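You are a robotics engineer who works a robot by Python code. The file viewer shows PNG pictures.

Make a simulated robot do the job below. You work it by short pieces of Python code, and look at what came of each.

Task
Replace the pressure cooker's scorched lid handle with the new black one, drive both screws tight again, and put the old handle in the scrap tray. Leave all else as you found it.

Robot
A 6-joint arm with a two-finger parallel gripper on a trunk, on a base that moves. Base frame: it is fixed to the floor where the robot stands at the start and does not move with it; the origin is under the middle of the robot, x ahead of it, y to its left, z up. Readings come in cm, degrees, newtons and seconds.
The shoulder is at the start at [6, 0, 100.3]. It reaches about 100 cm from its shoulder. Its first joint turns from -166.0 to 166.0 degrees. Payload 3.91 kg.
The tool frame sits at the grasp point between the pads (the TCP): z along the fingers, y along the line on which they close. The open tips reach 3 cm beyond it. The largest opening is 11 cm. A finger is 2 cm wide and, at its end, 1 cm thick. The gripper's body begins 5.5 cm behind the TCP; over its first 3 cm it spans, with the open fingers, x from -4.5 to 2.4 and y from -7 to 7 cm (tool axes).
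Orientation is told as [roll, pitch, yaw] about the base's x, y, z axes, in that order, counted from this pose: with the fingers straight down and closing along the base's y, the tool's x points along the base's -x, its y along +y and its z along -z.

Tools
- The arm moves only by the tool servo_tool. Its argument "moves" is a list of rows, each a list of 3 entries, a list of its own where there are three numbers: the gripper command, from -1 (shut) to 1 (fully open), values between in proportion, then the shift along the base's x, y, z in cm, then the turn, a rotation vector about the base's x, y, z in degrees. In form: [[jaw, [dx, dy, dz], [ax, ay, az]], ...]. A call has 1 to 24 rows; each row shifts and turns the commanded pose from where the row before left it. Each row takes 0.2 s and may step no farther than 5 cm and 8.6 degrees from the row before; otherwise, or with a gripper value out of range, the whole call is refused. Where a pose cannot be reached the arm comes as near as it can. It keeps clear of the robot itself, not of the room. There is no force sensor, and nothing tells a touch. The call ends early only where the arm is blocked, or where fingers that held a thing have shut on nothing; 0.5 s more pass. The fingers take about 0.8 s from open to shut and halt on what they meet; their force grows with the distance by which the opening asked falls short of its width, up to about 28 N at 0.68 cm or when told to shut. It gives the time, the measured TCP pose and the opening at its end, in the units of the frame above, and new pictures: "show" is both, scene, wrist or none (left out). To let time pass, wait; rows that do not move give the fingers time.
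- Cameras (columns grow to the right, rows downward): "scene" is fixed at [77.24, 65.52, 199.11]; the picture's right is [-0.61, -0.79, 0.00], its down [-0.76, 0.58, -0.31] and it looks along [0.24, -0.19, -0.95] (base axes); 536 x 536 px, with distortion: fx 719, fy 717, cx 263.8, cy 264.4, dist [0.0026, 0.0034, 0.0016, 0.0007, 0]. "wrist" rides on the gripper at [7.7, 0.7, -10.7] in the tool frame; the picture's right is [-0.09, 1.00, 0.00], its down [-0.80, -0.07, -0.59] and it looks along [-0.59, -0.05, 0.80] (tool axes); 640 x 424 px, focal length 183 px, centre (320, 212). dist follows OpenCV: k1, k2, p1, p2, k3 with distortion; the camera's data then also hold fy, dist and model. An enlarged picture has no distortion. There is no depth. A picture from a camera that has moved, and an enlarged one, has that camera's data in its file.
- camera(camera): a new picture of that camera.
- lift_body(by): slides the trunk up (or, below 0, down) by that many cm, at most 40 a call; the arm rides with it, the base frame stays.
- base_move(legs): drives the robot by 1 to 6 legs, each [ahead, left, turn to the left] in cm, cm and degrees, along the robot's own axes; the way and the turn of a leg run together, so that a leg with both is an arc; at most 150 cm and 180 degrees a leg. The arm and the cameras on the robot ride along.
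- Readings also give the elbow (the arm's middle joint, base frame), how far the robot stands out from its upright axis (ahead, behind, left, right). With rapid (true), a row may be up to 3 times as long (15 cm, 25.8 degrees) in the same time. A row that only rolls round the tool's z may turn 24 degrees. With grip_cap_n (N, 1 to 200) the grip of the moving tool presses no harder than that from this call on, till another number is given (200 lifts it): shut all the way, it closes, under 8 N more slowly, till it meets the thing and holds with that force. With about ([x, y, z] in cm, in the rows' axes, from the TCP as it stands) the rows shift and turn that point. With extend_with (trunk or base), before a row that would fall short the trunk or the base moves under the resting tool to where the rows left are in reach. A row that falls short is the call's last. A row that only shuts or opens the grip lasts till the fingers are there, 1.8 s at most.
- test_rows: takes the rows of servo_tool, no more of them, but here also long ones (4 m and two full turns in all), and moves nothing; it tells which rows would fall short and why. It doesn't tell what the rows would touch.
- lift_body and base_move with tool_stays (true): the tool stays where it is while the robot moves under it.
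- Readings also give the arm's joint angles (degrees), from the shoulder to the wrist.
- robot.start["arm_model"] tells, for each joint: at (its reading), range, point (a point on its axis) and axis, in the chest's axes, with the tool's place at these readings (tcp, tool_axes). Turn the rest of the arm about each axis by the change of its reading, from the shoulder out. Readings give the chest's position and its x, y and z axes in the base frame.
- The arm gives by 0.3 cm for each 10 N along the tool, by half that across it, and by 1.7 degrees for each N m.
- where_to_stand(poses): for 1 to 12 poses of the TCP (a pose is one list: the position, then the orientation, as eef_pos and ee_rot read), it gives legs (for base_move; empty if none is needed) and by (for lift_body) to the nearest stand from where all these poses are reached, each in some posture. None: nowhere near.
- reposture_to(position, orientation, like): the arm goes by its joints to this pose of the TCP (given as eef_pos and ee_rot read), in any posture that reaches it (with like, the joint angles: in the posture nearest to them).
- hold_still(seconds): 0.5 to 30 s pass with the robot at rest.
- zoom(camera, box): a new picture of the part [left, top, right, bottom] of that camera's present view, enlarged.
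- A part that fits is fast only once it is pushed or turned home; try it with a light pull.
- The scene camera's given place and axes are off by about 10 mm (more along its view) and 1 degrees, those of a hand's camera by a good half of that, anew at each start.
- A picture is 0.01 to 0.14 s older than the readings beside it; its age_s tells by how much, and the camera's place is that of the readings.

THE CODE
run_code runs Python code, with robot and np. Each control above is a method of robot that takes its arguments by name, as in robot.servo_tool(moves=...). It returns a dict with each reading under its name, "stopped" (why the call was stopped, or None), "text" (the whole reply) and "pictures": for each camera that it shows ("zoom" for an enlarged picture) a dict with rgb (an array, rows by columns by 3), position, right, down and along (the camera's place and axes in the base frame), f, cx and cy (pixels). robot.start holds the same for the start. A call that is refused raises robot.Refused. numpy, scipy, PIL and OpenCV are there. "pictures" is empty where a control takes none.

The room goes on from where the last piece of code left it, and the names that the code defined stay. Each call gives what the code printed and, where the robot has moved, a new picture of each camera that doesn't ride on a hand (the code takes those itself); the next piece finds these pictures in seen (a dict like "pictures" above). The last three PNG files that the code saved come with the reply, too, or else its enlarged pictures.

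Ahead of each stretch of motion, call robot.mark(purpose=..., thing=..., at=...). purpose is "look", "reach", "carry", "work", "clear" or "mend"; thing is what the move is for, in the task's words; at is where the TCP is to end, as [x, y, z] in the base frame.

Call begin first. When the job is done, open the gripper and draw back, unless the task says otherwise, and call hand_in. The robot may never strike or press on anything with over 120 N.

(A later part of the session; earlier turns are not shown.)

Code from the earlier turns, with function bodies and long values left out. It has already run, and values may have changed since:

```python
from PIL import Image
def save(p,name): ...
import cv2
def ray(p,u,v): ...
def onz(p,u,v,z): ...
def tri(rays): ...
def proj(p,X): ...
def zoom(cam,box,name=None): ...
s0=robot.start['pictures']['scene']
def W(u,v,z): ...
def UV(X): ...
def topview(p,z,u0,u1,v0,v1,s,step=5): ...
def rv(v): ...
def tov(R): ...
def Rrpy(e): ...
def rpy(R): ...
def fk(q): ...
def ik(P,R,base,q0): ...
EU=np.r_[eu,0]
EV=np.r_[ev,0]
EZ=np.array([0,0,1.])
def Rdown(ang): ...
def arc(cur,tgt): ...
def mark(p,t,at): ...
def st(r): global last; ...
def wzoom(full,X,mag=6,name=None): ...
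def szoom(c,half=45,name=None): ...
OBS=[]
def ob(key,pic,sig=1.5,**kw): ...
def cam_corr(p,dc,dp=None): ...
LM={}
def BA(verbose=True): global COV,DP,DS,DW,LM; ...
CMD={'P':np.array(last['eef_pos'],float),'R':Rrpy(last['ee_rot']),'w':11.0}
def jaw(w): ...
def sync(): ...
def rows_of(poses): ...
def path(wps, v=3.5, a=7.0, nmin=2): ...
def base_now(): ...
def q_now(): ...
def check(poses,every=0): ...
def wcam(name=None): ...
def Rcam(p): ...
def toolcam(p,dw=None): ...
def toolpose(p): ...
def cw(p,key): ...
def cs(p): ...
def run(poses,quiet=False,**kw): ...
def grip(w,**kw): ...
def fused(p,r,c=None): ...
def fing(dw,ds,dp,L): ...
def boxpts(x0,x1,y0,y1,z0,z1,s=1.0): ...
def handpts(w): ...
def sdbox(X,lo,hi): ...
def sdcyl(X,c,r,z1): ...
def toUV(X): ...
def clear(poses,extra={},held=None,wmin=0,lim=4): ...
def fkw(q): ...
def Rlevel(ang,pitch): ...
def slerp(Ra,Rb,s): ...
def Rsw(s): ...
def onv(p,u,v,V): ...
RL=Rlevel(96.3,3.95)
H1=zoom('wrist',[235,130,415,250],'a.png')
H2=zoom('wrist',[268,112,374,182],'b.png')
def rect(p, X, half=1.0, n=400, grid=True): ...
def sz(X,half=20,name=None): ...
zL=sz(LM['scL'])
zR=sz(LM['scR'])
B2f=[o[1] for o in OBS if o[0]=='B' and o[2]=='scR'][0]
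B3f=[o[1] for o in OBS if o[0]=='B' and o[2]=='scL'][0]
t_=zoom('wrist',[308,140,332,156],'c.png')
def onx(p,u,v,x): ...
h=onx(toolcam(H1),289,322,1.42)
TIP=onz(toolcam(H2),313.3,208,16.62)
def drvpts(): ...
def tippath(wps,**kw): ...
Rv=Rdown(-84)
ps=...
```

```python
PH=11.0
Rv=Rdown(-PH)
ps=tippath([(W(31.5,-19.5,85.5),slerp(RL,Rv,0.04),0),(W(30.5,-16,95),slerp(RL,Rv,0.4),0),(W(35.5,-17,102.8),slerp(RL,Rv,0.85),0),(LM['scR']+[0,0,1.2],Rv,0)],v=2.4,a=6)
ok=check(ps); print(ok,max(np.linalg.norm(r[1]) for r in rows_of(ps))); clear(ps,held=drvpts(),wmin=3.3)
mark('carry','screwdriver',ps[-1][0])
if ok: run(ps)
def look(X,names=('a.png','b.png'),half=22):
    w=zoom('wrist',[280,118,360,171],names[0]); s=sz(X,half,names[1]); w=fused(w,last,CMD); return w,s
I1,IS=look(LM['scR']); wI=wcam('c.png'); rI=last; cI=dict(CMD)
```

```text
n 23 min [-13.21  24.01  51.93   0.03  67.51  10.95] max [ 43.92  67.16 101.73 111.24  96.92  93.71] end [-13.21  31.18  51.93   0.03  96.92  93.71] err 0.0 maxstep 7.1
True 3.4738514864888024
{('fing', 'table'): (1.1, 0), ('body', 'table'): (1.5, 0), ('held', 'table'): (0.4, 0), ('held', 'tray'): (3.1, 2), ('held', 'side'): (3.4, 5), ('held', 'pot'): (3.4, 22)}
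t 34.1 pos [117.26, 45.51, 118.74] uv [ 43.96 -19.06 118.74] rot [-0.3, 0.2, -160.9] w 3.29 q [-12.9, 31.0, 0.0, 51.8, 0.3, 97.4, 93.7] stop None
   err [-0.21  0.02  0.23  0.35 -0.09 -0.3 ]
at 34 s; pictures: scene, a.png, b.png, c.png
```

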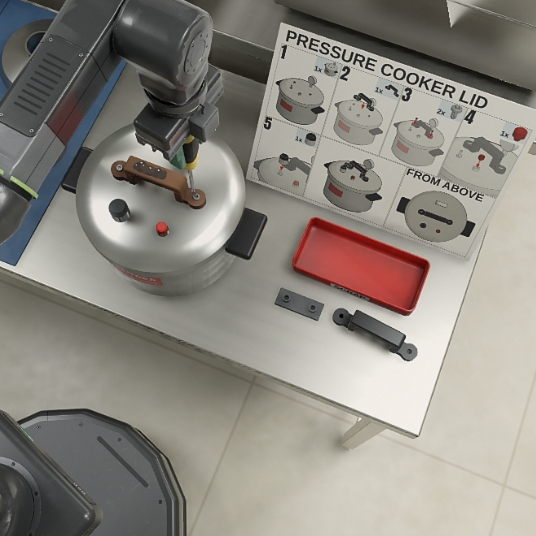

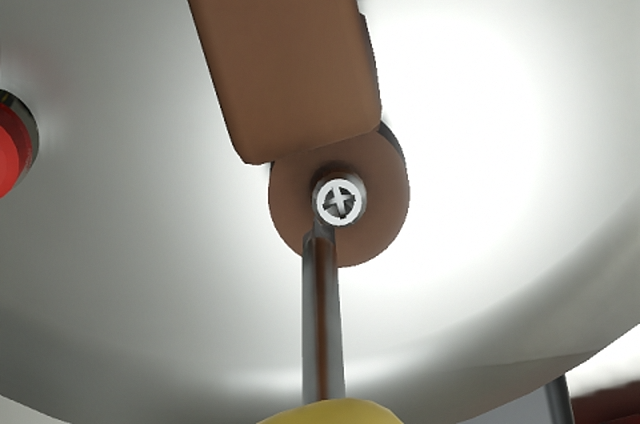

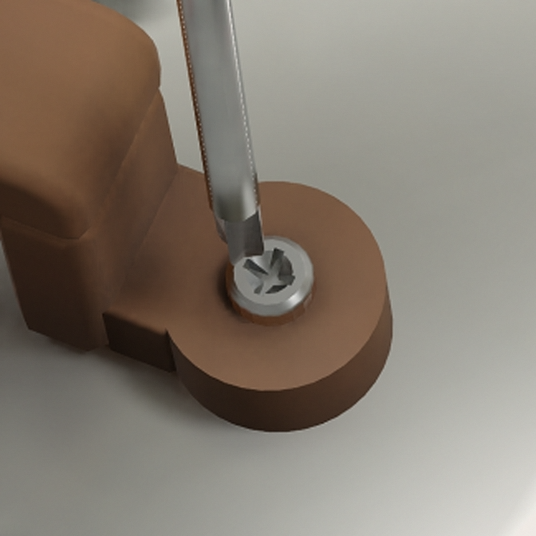

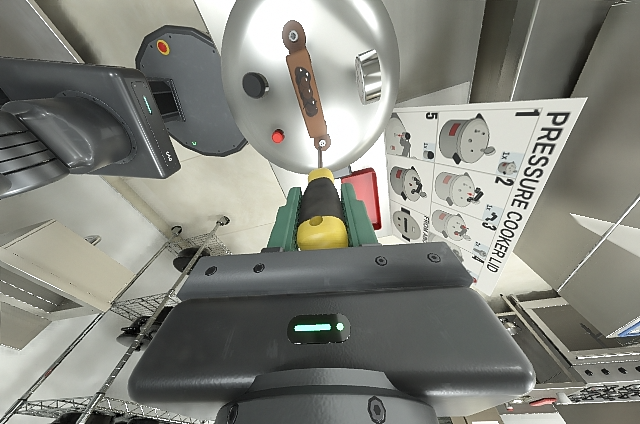

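```python
I2=fused(zoom('wrist',[225,15,385,121],'a.png'),rI); I3=fused(zoom('wrist',[235,95,341,165],'b.png'),rI)
print(toolpose(wI)[0]-CMD['P'],tov(toolpose(wI)[1]@CMD['R'].T),fkw(q_now())[0]-CMD['P'],tov(fkw(q_now())[1]@CMD['R'].T)); print(last['text'])
c=cam_corr(I1,DW); s=cs(IS)
print('screw',tri([ray(c,338.5,202),ray(s,268,271)]),LM['scR'],onz(c,338.5,202,100.69),onz(s,268,271,100.69))
print('tip',tri([ray(c,319,225),ray(s,248,254)]),onz(c,319,225,102.05),onz(s,248,254,102.05),onz(s,236,211.5,103.65))
print(onz(toolcam(I1),319,225,16.62),onz(toolcam(I1),338.5,202,18.0))
```

```text
[-0.16  0.25  0.16] [ 0.25 -0.21 -0.33] [-0.13  0.18  0.37] [ 0.25 -0.18 -0.26]
time_s: 34.1
eef_pos: [117.26, 45.51, 118.74]
ee_rot: [-0.3, 0.2, -160.9]
gripper_width: 3.29
joint angles: [-12.9, 31.0, 0.0, 51.8, 0.3, 97.4, 93.7]
elbow: [109.08, 81.57, 139.67]
joints allow a turn about the tool's z of: [70.0, -260.0]
trunk travel left (down, up): [-41.8, 12.2]
robot x, y, heading: [100.89, 104.19, -79.9]
stands out: [66.3, 28.0, 28.0, 28.0]
chest position: [101.23, 103.89, 100.37]
chest axes: [[0.1718, -0.9851, -0.0013], [0.9851, 0.1718, -0.0003], [0.0005, -0.0012, 1.0]]
screw (array([117.65,  45.52, 100.57]), [np.float64(0.07408101679733552), np.float64(0.07408101679732886)]) [117.59  45.63 100.69] [117.67  45.46 100.69] [117.61  45.62 100.69]
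tip (array([117.48,  45.85, 101.79]), [np.float64(0.05329781764287103), np.float64(0.05329781764286396)]) [117.54  45.81 102.05] [117.38  45.95 102.05] [117.24  46.06 103.65]
[ 0.18 -0.09 16.62] [ 0.17  0.29 18.  ]
at 34 s; pictures: a.png, b.png
```

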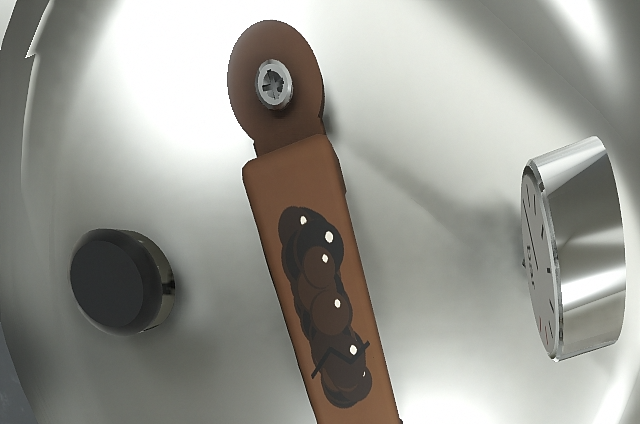

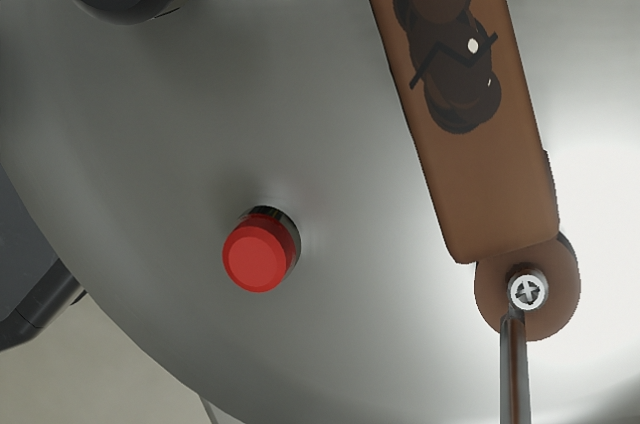

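```python
def nudge(d,n=2,rot=(0,0,0),w=None,**kw):
    P,R=CMD['P'],CMD['R']; T=P+R@TIP; d=np.array(d,float); out=[]
    for i in range(1,n+1):
        r=rv(np.array(rot,float)*i/n)@R; out.append((T+d*i/n-r@TIP,r,CMD['w'] if w is None else w))
    return run(out,**kw)
mark('work','right screw',CMD['P']+[0.17,-0.33,-1.7])
nudge([0.17,-0.33,-1.1],rot=(-0.25,0.15,0.3))
J1,JS=look(LM['scR'])
def dev(p):
    P,R=toolpose(p); print('dev',P-CMD['P'],tov(R@CMD['R'].T),'tip',P+R@TIP,UV(P+R@TIP))
def look(X,names=('a.png','b.png'),half=22):
    w=zoom('wrist',[280,118,360,171],names[0]); s=sz(X,half,names[1]); w=fused(w,last); dev(w); return w,s
J1,JS=look(LM['scR'])
```

```text
t 34.9 pos [117.59, 45.25, 117.47] uv [ 44.11 -19.45 117.47] rot [-0.1, -0.3, -160.3] w 3.29 q [-13.2, 31.4, 0.0, 53.1, -0.2, 95.5, 93.4] stop None
   err [-0.1   0.02  0.06  0.24  0.17 -0.  ]
dev [-0.11  0.08  0.07] [ 0.22  0.11 -0.06] tip [117.62  45.44 100.86] [ 44.24 -19.29 100.86]
at 35 s; pictures: scene, a.png, b.png
```

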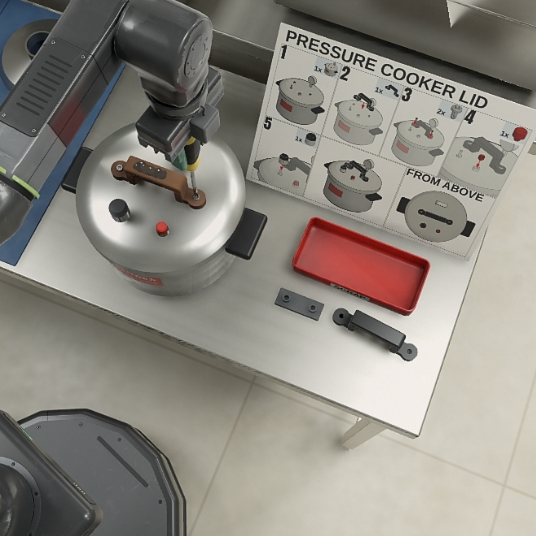

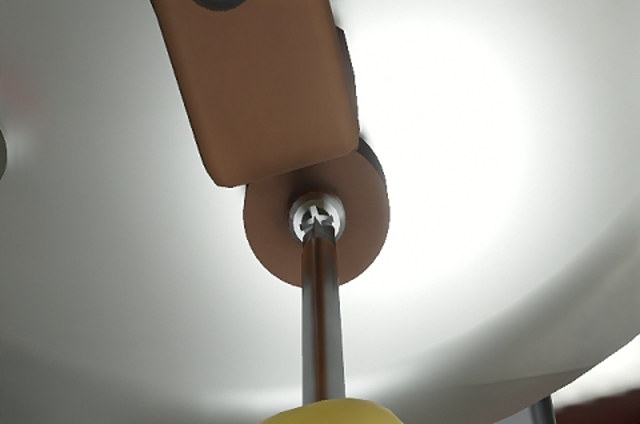

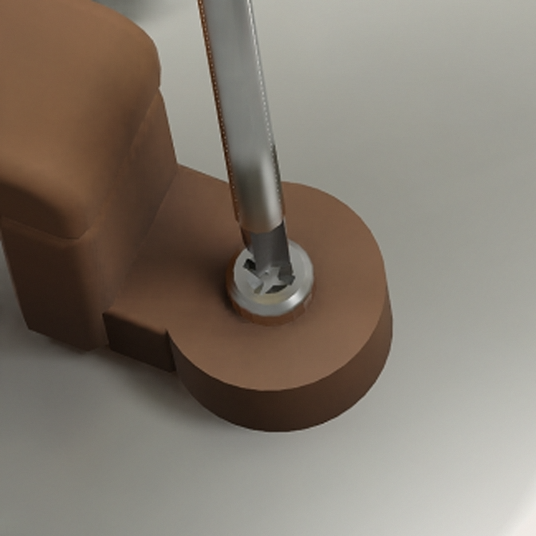

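```python
TIP=np.array([0.17,-0.09,16.62])
nudge(0.08*EU+0.05*EV-0.68*EZ,n=3)
K1,KS=look(LM['scR'])
```

```text
t 35.8 pos [117.52, 45.31, 116.96] uv [ 44.08 -19.36 116.96] rot [0.2, -0.4, -160.5] w 3.29 q [-13.3, 31.4, 0.0, 54.0, -0.3, 94.6, 93.6] stop None
   err [-0.21 -0.01  0.23 -0.07  0.16 -0.2 ]
dev [-0.14  0.1   0.3 ] [-0.01  0.18 -0.17] tip [117.63  45.48 100.41] [ 44.27 -19.27 100.41]
at 36 s; pictures: scene, a.png, b.png
```

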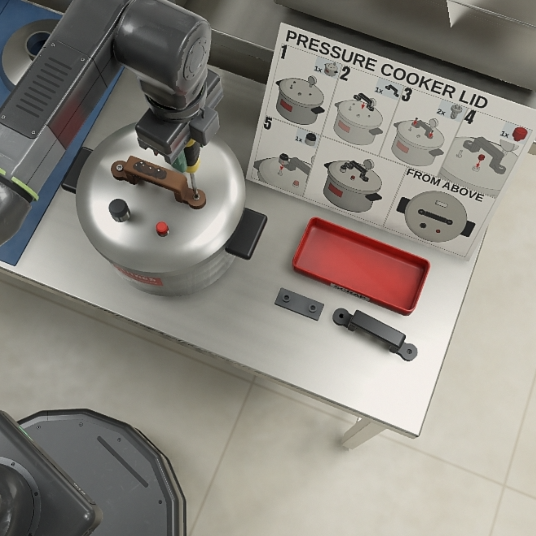

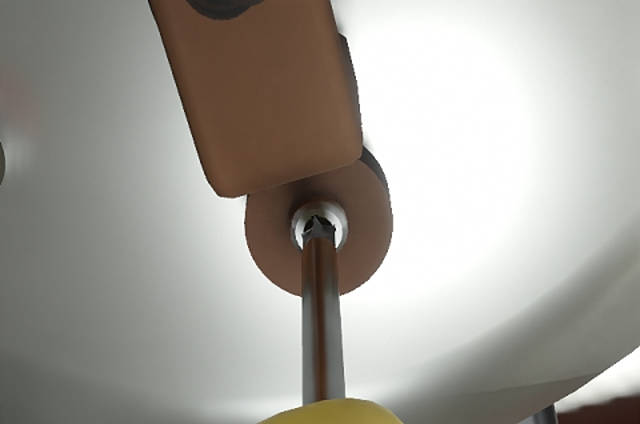

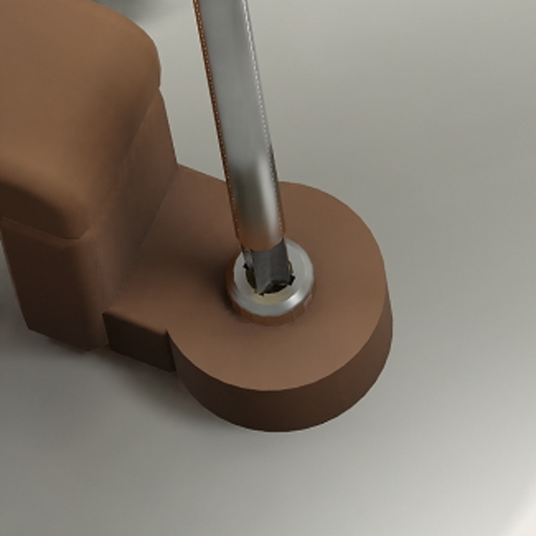

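```python
SEAT_R=dict(CMD)
nudge([0,0,-0.08],n=8,rot=(0,0,60))
L1,LS=look(LM['scR'],half=14); L2=zoom('wrist',[235,130,415,250],'c.png')
```

```text
t 38.0 pos [117.72, 45.24, 117.09] uv [ 44.22 -19.52 117.09] rot [-0.2, -0.3, -100.3] w 3.29 q [-13.5, 31.5, 0.0, 53.8, -0.3, 94.6, 33.7] stop None
   err [-0.12 -0.04  0.44 -0.    0.39 -0.  ]
dev [-0.05  0.08  0.46] [0.01 0.4  0.02] tip [117.65  45.46 100.49] [ 44.27 -19.29 100.49]
at 38 s; pictures: scene, a.png, b.png, c.png
```

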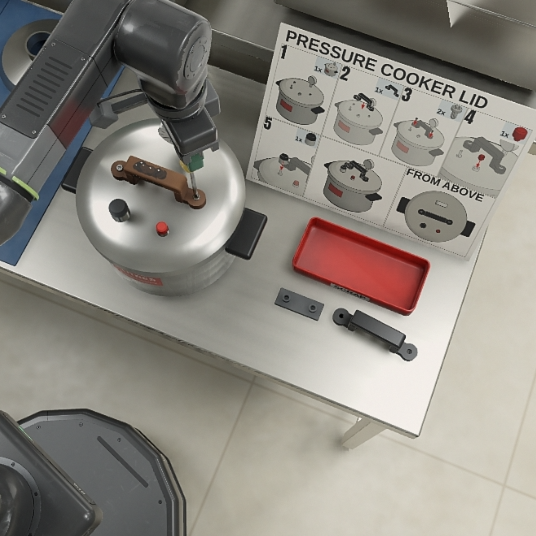

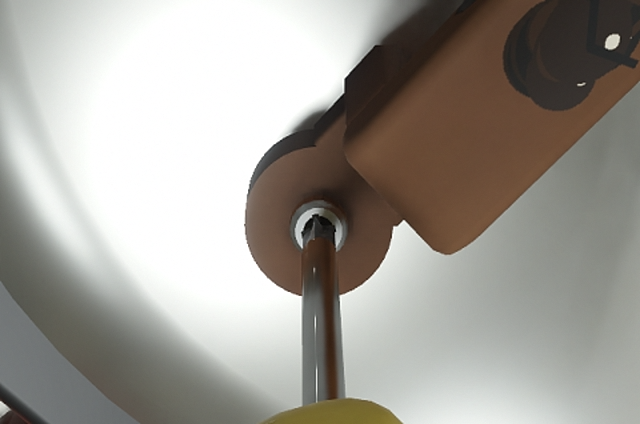

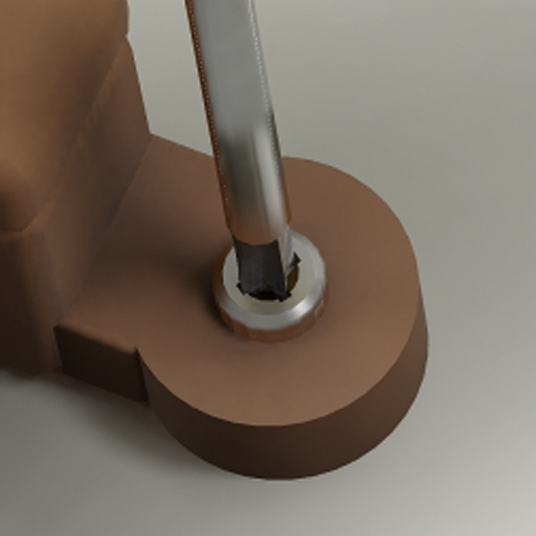

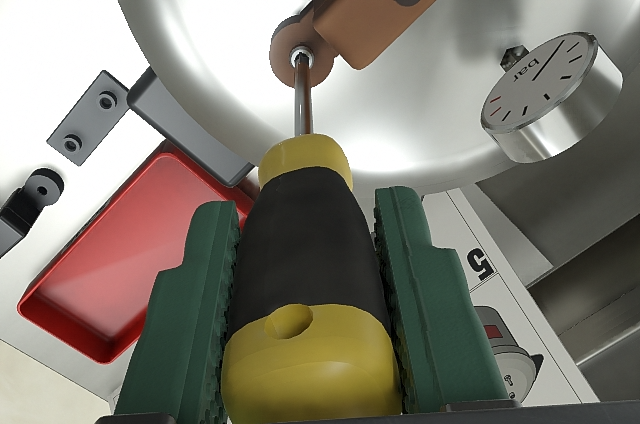

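```python
def spin(deg,dz=0,step=20,dxy=(0,0)):
    n=int(np.ceil(abs(deg)/step))
    try: return nudge([*dxy,dz],n=n,rot=(0,0,deg))
    except robot.Refused as e:
        print('refused:',e); return nudge([*dxy,dz],n=n,rot=(0,0,deg),rapid=True)
spin(202,0.18)
M1,MS=look(LM['scR'],half=14); M2=zoom('wrist',[235,130,415,250],'c.png')
```

```text
t 40.7 pos [117.66, 45.58, 117.01] uv [ 44.34 -19.2  117.01] rot [0.4, -0.4, 101.6] w 3.29 q [-13.5, 31.5, 0.0, 53.7, -0.4, 95.3, -168.1] stop None
   err [-0.1   0.1   0.18  0.13  0.25 -0.1 ]
dev [-0.03  0.08  0.29] [ 0.17  0.27 -0.16] tip [117.71  45.52 100.5 ] [ 44.35 -19.27 100.5 ]
at 41 s; pictures: scene, a.png, b.png, c.png
```

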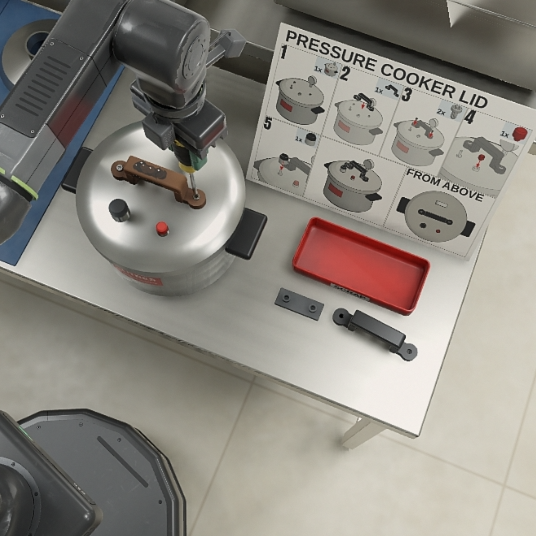

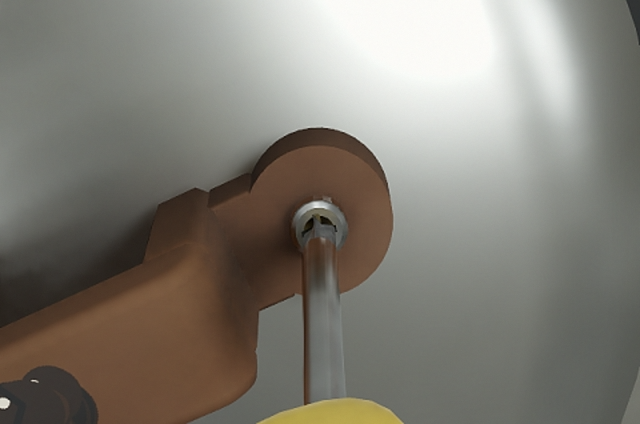

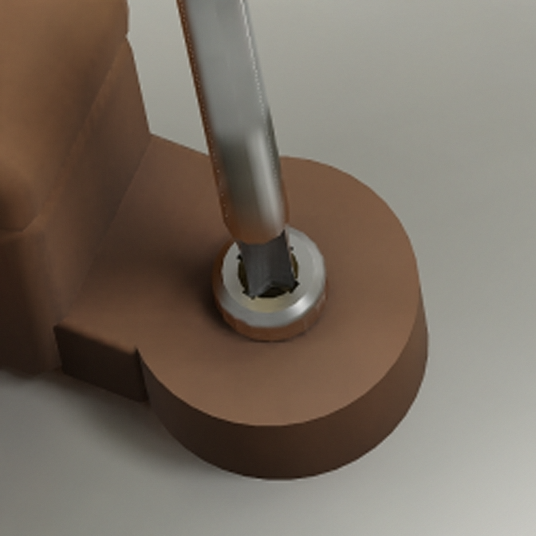

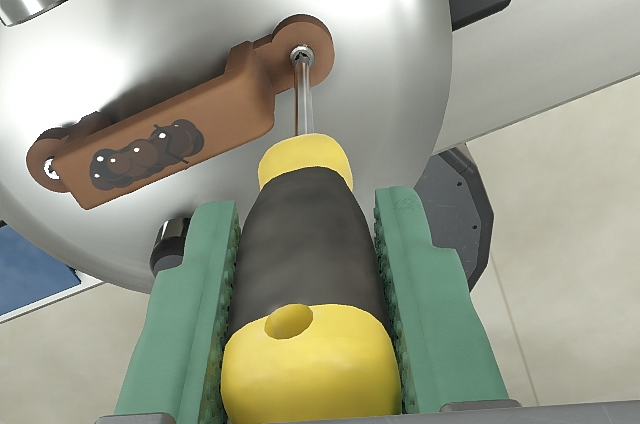

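```python
def seq(steps):
    # steps: (dz or dxyz, deg, n); the tip rides on a line while the hand rolls about it
    R=CMD['R']; T=CMD['P']+R@TIP; out=[]
    for d,deg,n in steps:
        d=np.array([0,0,d],float) if np.isscalar(d) else np.array(d,float)
        for i in range(n):
            R=R@rv([0,0,-deg/n]); T=T+d/n; out.append((T-R@TIP,R,CMD['w']))
    return out
run(seq([(0.85,0,2),(0,-270,12)]))
N1,NS=look(LM['scR'],half=14)
```

```text
t 43.9 pos [117.59, 45.23, 117.64] uv [ 44.1  -19.46 117.64] rot [-0.4, 0.1, -168.3] w 3.29 q [-13.1, 31.6, 0.0, 52.3, 0.2, 96.3, 101.3] stop None
   err [-0.15  0.02 -0.04  0.23 -0.24 -0.  ]
dev [-0.08  0.07  0.05] [ 0.23 -0.23 -0.06] tip [117.8   45.53 101.11] [ 44.44 -19.32 101.11]
at 44 s; pictures: scene, a.png, b.png
```

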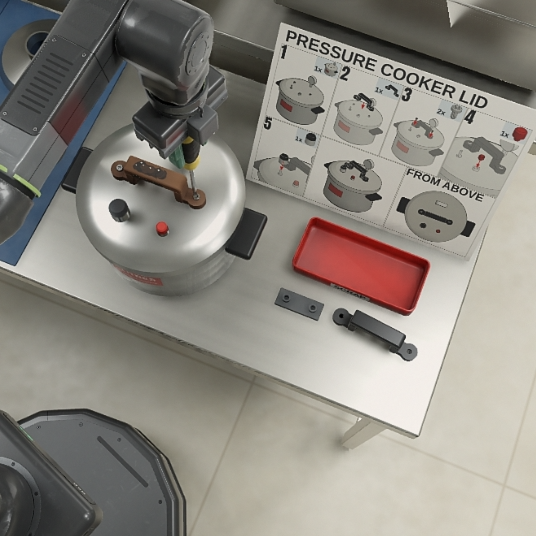

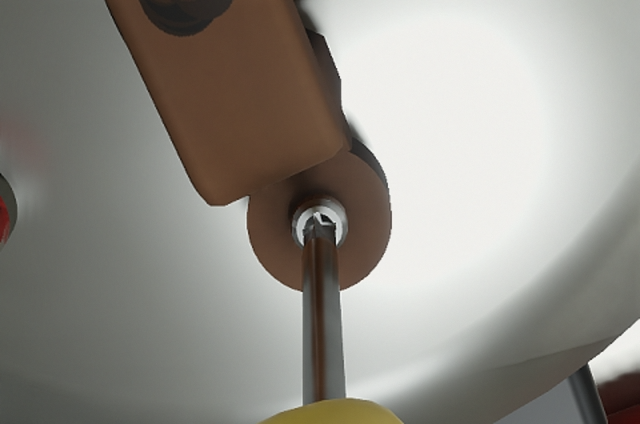

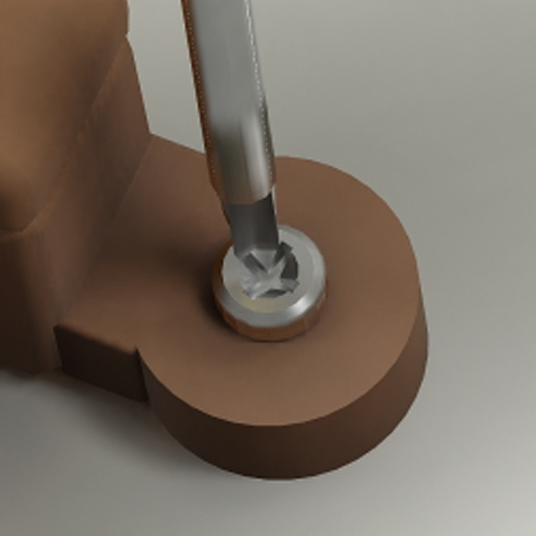

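```python
def onaxis(p,u,v,X):
    o,d=ray(p,u,v); t=((X-o)[:2]@d[:2])/(d[:2]@d[:2]); P=o+t*d; return round(P[2],3),round(np.linalg.norm((P-X)[:2]),3)
AXR=onz(cs(IS),268,271,100.69)
print(onaxis(cs(NS),263.5,270,AXR))
run(seq([(-0.05*EU-0.85*EZ,0,2),(0,0,1),(0.06,270,13),(0,0,1),(0.85,0,2)]))
N1,NS=look(LM['scR'],half=14)
```

```text
(np.float64(100.762), np.float64(0.031))
t 48.0 pos [117.69, 45.6, 117.84] uv [ 44.38 -19.2  117.84] rot [0.0, -0.2, 101.7] w 3.29 q [-13.3, 31.2, 0.0, 52.9, 0.0, 96.1, -168.5] stop None
   err [-0.03  0.14  0.1   0.01 -0.19 -0.  ]
dev [0.01 0.12 0.11] [ 0.02 -0.18 -0.05] tip [117.84  45.49 101.23] [ 44.45 -19.37 101.23]
at 48 s; pictures: scene, a.png, b.png
```

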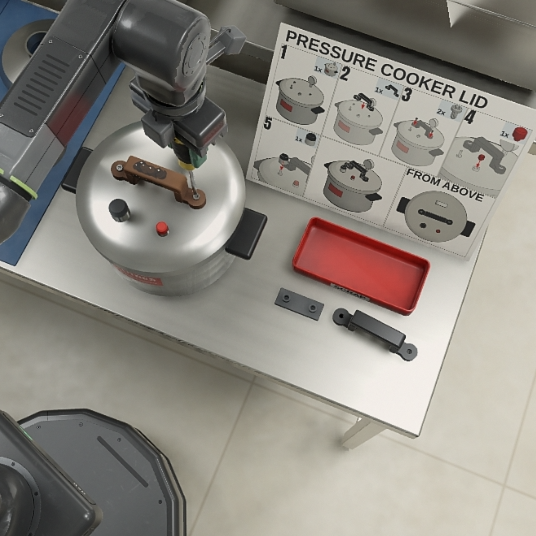

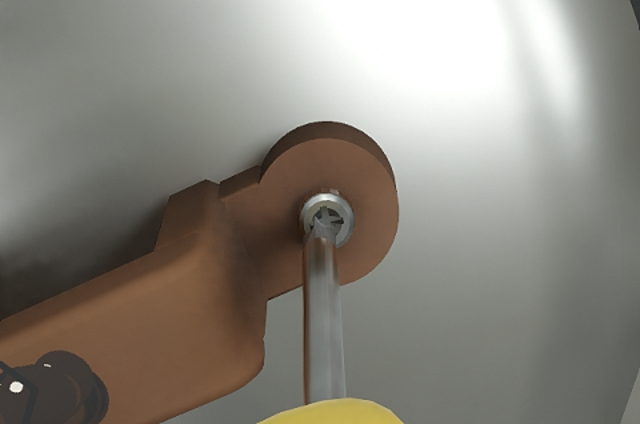

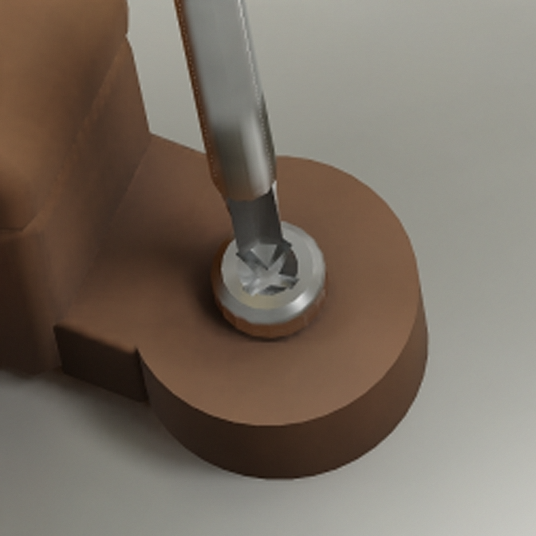

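```python
HIST={'R':[NS]}
def stroke(dxy=np.zeros(3),sgn=1,down=0.85,up=0.85,deg=270,back=270):
    run(seq([(dxy,-sgn*back,int(np.ceil(back/23))),(-down,0,2)]))
    run(seq([(sgn*0.08*deg/360,sgn*deg,int(np.ceil(deg/21))),(0,0,1),(up,0,2)]))
def shift(a,b,box):
    x0,y0,x1,y1=box; g=lambda p:cv2.GaussianBlur(p['rgb'].astype(np.float32),(0,0),1.5)
    m=cv2.matchTemplate(g(b)[y0-25:y1+25,x0-25:x1+25],g(a)[y0:y1,x0:x1],cv2.TM_CCOEFF_NORMED)
    m=cv2.resize(m,None,fx=10,fy=10,interpolation=cv2.INTER_CUBIC); _,v,_,l=cv2.minMaxLoc(m)
    return round((l[0]-4.5)/10-25,1),round((l[1]-4.5)/10-25,1),round(v,2)
stroke(-0.08*EU+0.03*EV)
N1,NS=look(LM['scR'],half=14); HIST['R'].append(NS)
print(shift(HIST['R'][0],NS,(215,297,330,345)))
```

```text
t 51.1 pos [117.52, 45.16, 117.2] uv [ 44.01 -19.49 117.2 ] rot [-0.2, -0.3, -168.3] w 3.29 q [-13.2, 31.7, 0.0, 53.3, -0.2, 95.3, 101.4] stop None
   err [-0.09 -0.01  0.31 -0.05  0.11 -0.  ]
t 54.8 pos [117.54, 45.49, 117.64] uv [ 44.19 -19.21 117.64] rot [0.1, -0.4, 101.6] w 3.29 q [-13.2, 31.2, 0.0, 53.0, -0.1, 95.9, -168.5] stop None
   err [-0.09  0.05 -0.16  0.19 -0.05 -0.1 ]
dev [-0.06  0.06 -0.15] [ 0.1  -0.02 -0.14] tip [117.63  45.44 101.03] [ 44.25 -19.31 101.03]
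(-0.6, -2.6, 1.0)
at 55 s; pictures: scene, a.png, b.png
```

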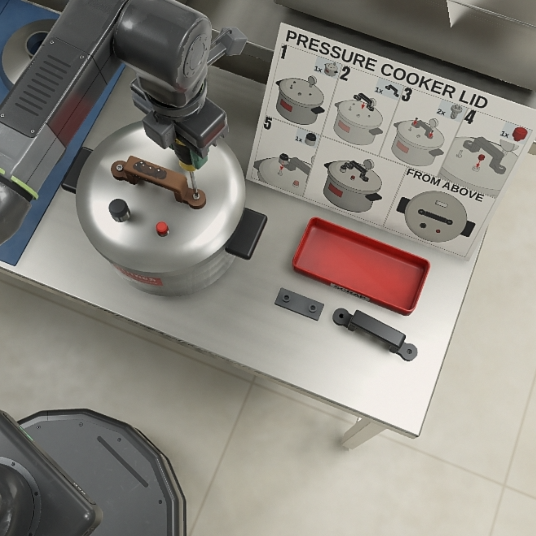

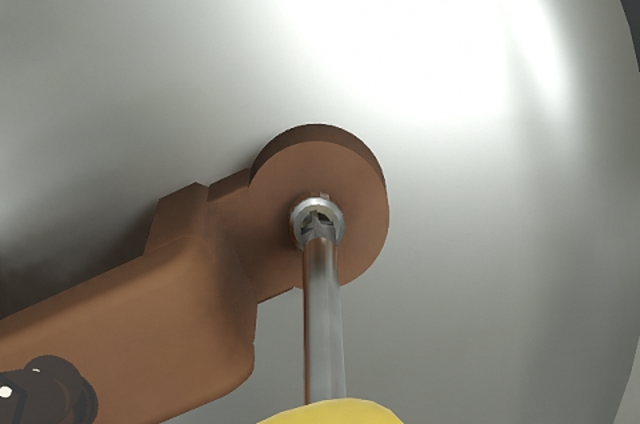

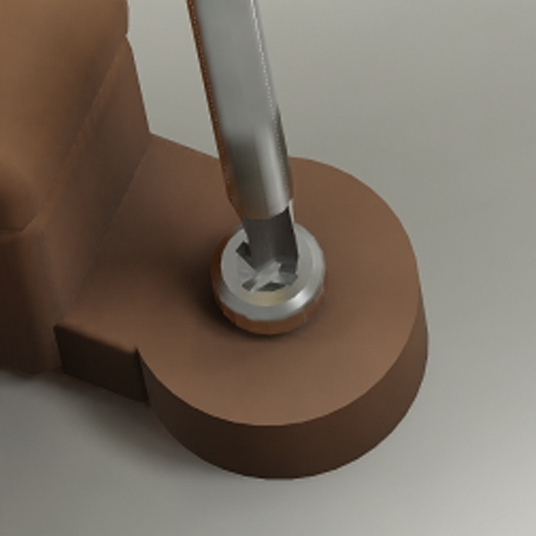

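```python
def stroke(dxy=np.zeros(3),sgn=1,down=1.0,up=1.0,deg=270,back=270,pre=0):
    run(seq(([(pre,0,1)] if pre else [])+[(dxy,-sgn*back,int(np.ceil(back/23))),(-down,0,2)]))
    run(seq([(sgn*0.08*deg/360,sgn*deg,int(np.ceil(deg/21))),(0,0,1),(up,0,2)]))
def strip(k,name='c.png',n=5):
    ims=[cv2.resize(p['rgb'][190:370,195:345],None,fx=1.6,fy=1.6,interpolation=cv2.INTER_CUBIC) for p in HIST[k][-n:]]
    im=np.hstack(ims); 
    for y in range(0,im.shape[0],40): im[y,::4]=(255,255,0)
    Image.fromarray(im).save(name)
stroke(pre=0.2,down=1.03)
N1,NS=look(LM['scR'],half=14); HIST['R'].append(NS); strip('R')
```

```text
t 58.1 pos [117.59, 45.33, 117.19] uv [ 44.15 -19.38 117.19] rot [-0.3, -0.2, -168.3] w 3.29 q [-13.2, 31.7, 0.0, 53.1, -0.1, 95.4, 101.4] stop None
   err [-0.02  0.16  0.22  0.07  0.03 -0.  ]
t 61.8 pos [117.47, 45.58, 117.95] uv [ 44.18 -19.1  117.95] rot [0.0, -0.2, 101.7] w 3.29 q [-13.2, 31.0, 0.0, 52.8, 0.0, 96.2, -168.6] stop None
   err [-0.16  0.14 -0.08  0.01 -0.19 -0.  ]
dev [-0.07  0.17 -0.07] [-0.04 -0.22  0.02] tip [117.69  45.51 101.34] [ 44.33 -19.27 101.34]
at 62 s; pictures: scene, a.png, b.png, c.png
```

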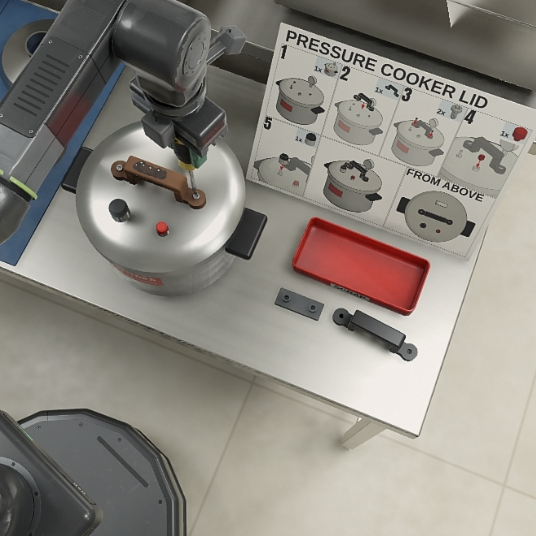

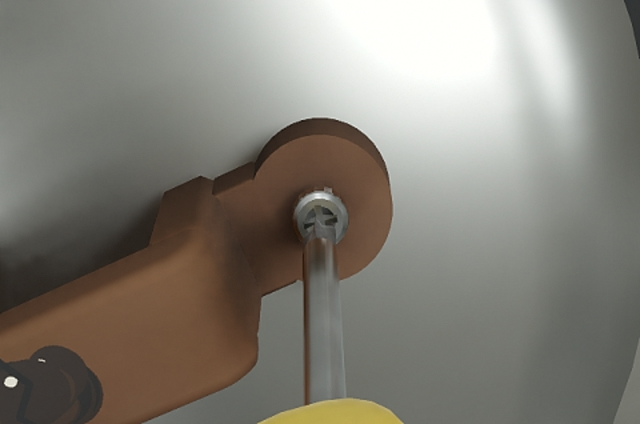

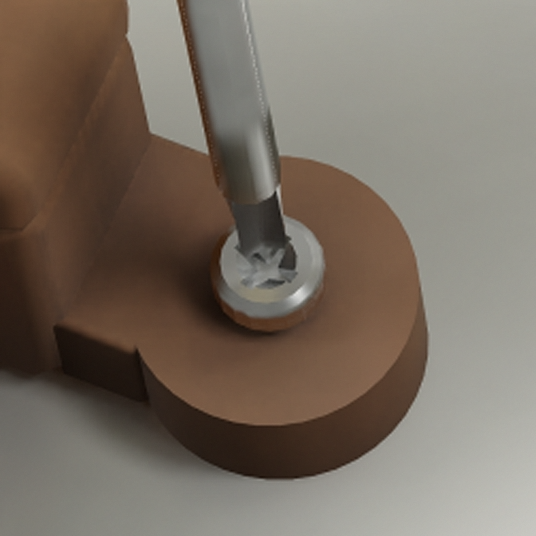

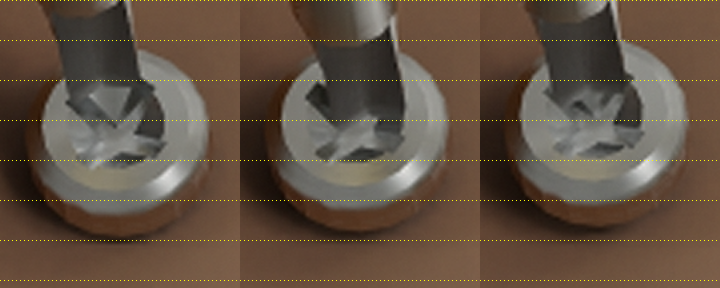

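```python
stroke()
N1,NS=look(LM['scR'],half=14); HIST['R'].append(NS); strip('R')
```

```text
t 64.8 pos [117.53, 45.16, 117.44] uv [ 44.02 -19.49 117.44] rot [-0.3, -0.1, -168.6] w 3.29 q [-13.1, 31.7, 0.0, 52.9, 0.0, 95.6, 101.4] stop None
   err [-0.08 -0.01  0.41  0.09 -0.07 -0.3 ]
t 68.4 pos [117.66, 45.56, 117.79] uv [ 44.33 -19.22 117.79] rot [0.1, -0.1, 101.8] w 3.29 q [-13.3, 31.2, 0.0, 52.8, 0.0, 96.1, -168.5] stop None
   err [ 0.03  0.12 -0.3  -0.11 -0.11  0.1 ]
dev [ 0.08  0.11 -0.24] [-0.06 -0.1   0.08] tip [117.8   45.44 101.23] [ 44.39 -19.39 101.23]
at 68 s; pictures: scene, a.png, b.png, c.png
```

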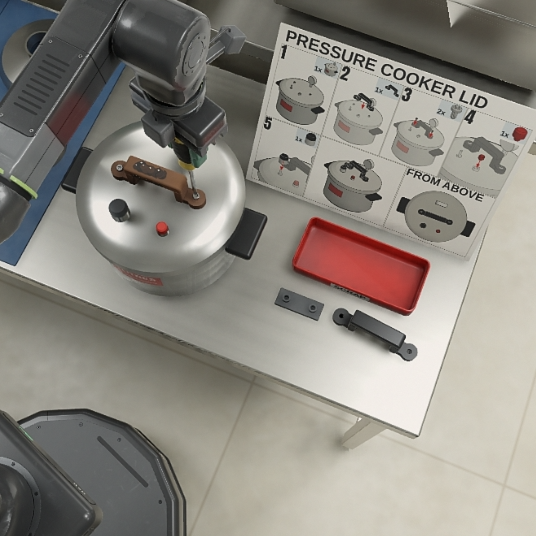

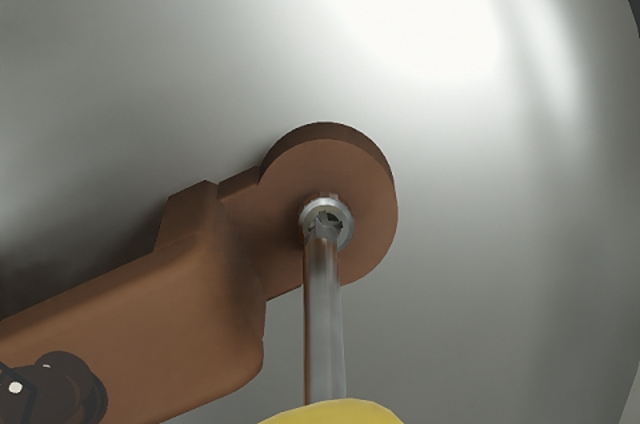

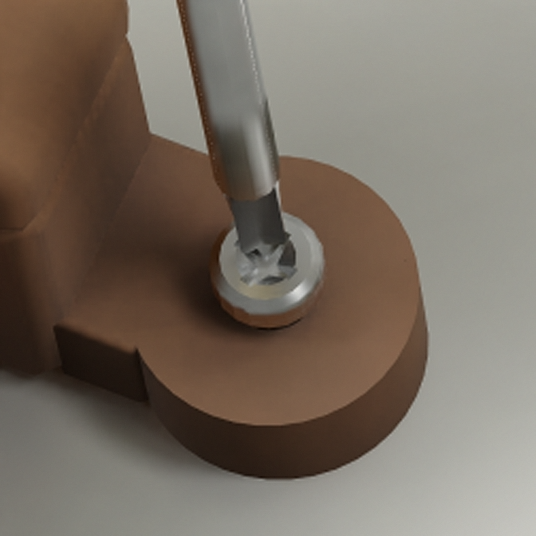

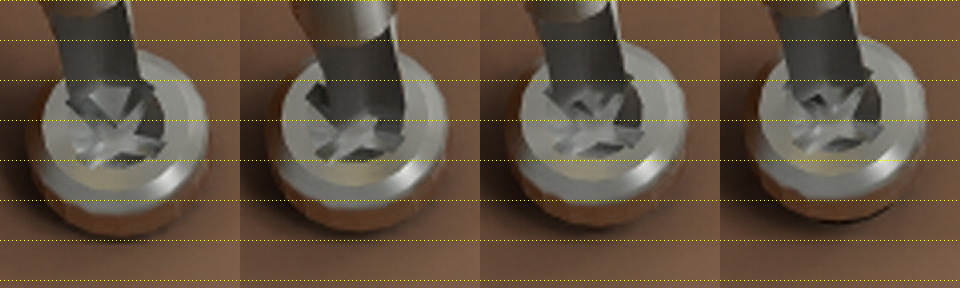

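```python
stroke(-0.03*EU+0.03*EV,up=1.1)
N1,NS=look(LM['scR'],half=14); HIST['R'].append(NS); strip('R')
```

```text
t 71.6 pos [117.42, 45.3, 117.45] uv [ 43.99 -19.32 117.45] rot [0.1, 0.2, -168.4] w 3.29 q [-12.9, 31.4, 0.0, 53.3, 0.2, 95.2, 101.2] stop None
   err [-0.15  0.12  0.36 -0.24 -0.44 -0.1 ]
t 75.1 pos [117.47, 45.57, 118.1] uv [ 44.17 -19.11 118.1 ] rot [0.0, -0.1, 101.8] w 3.29 q [-13.2, 31.2, 0.0, 52.5, 0.0, 96.5, -168.8] stop None
   err [-0.12  0.12 -0.15 -0.08 -0.21  0.1 ]
dev [-0.03  0.07 -0.18] [ 0.01 -0.16  0.17] tip [117.66  45.44 101.45] [ 44.27 -19.32 101.45]
at 75 s; pictures: scene, a.png, b.png, c.png
```

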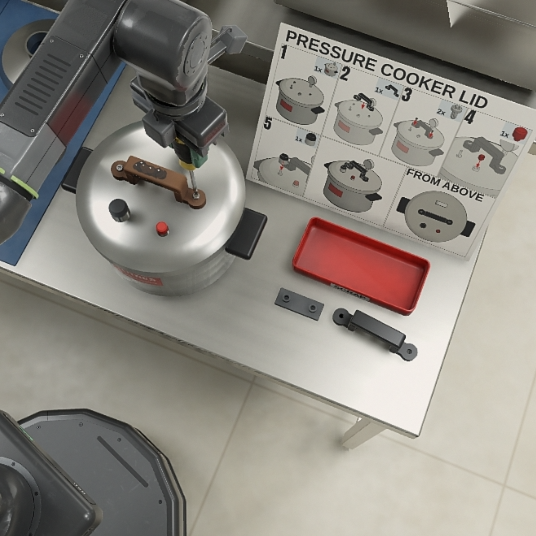

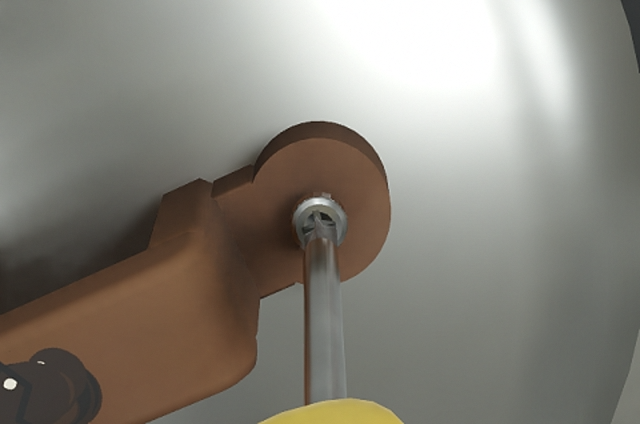

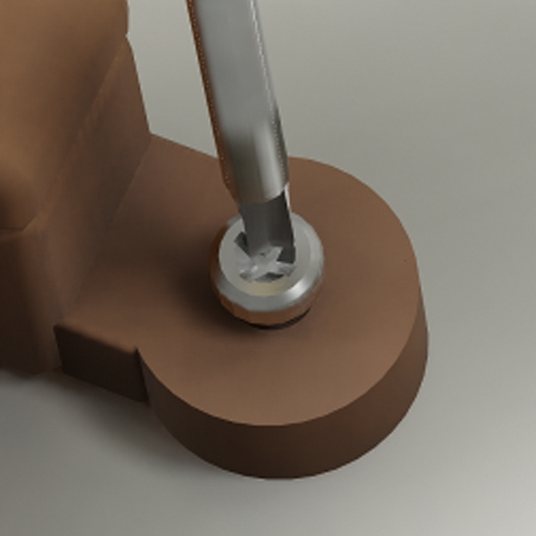

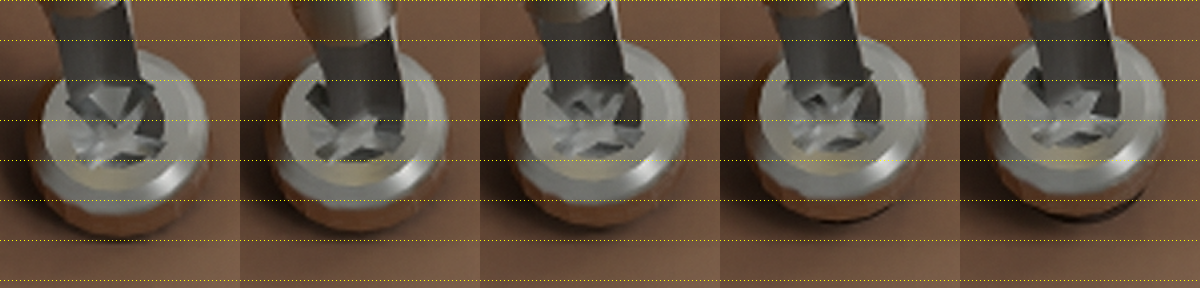

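```python
stroke(down=1.08,up=1.08)
N1,NS=look(LM['scR'],half=14); HIST['R'].append(NS); strip('R')
```

```text
t 78.2 pos [117.51, 45.42, 117.55] uv [ 44.13 -19.26 117.55] rot [0.1, 0.0, -168.4] w 3.29 q [-13.0, 31.4, 0.0, 53.1, 0.1, 95.4, 101.4] stop None
   err [-0.06  0.24  0.38 -0.28 -0.25 -0.1 ]
t 81.9 pos [117.49, 45.66, 117.92] uv [ 44.24 -19.04 117.92] rot [-0.2, -0.4, 101.7] w 3.29 q [-13.1, 31.1, 0.0, 52.7, 0.3, 96.3, -168.7] stop None
   err [-0.1   0.21 -0.39  0.25 -0.34 -0.  ]
dev [-0.03  0.11 -0.33] [ 0.18 -0.4   0.03] tip [117.73  45.52 101.36] [ 44.37 -19.28 101.36]
at 82 s; pictures: scene, a.png, b.png, c.png
```

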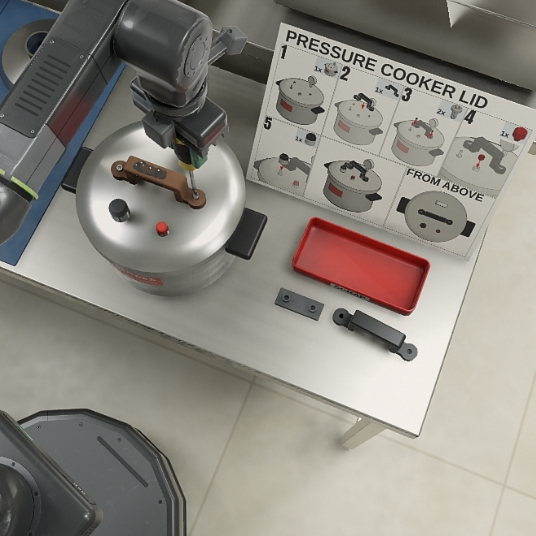

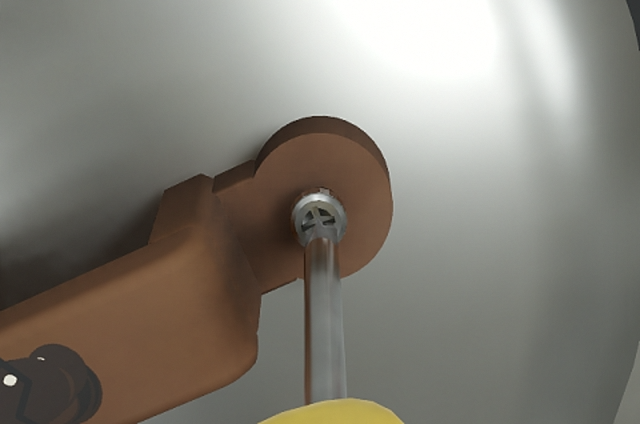

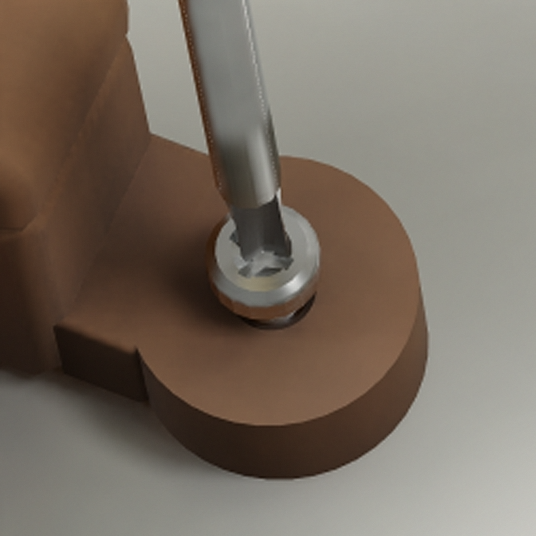

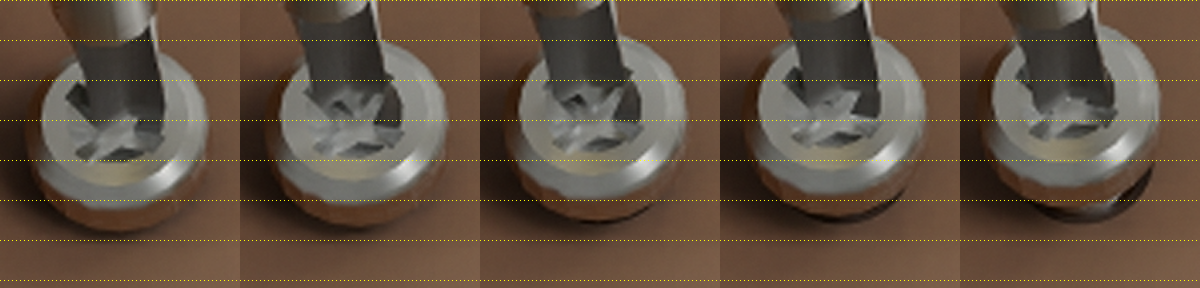

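```python
stroke(down=0.9,up=1.1,deg=180,back=180)
N1,NS=look(LM['scR'],half=14); HIST['R'].append(NS); strip('R')
```

```text
t 84.3 pos [117.64, 45.27, 117.51] uv [ 44.17 -19.46 117.51] rot [0.0, 0.0, -78.2] w 3.29 q [-13.3, 31.6, 0.0, 52.8, 0.1, 95.7, 11.3] stop None
   err [-0.2   0.11  0.1  -0.18 -0.23  0.1 ]
t 87.1 pos [117.42, 45.66, 118.4] uv [ 44.18 -19.01 118.4 ] rot [0.0, -0.2, 101.8] w 3.29 q [-13.2, 31.0, 0.0, 52.4, 0.0, 96.7, -168.8] stop None
   err [-0.17  0.21 -0.15  0.01 -0.19  0.1 ]
dev [-0.09  0.22 -0.14] [ 0.02 -0.16  0.1 ] tip [117.61  45.58 101.79] [ 44.3  -19.17 101.79]
at 87 s; pictures: scene, a.png, b.png, c.png
```

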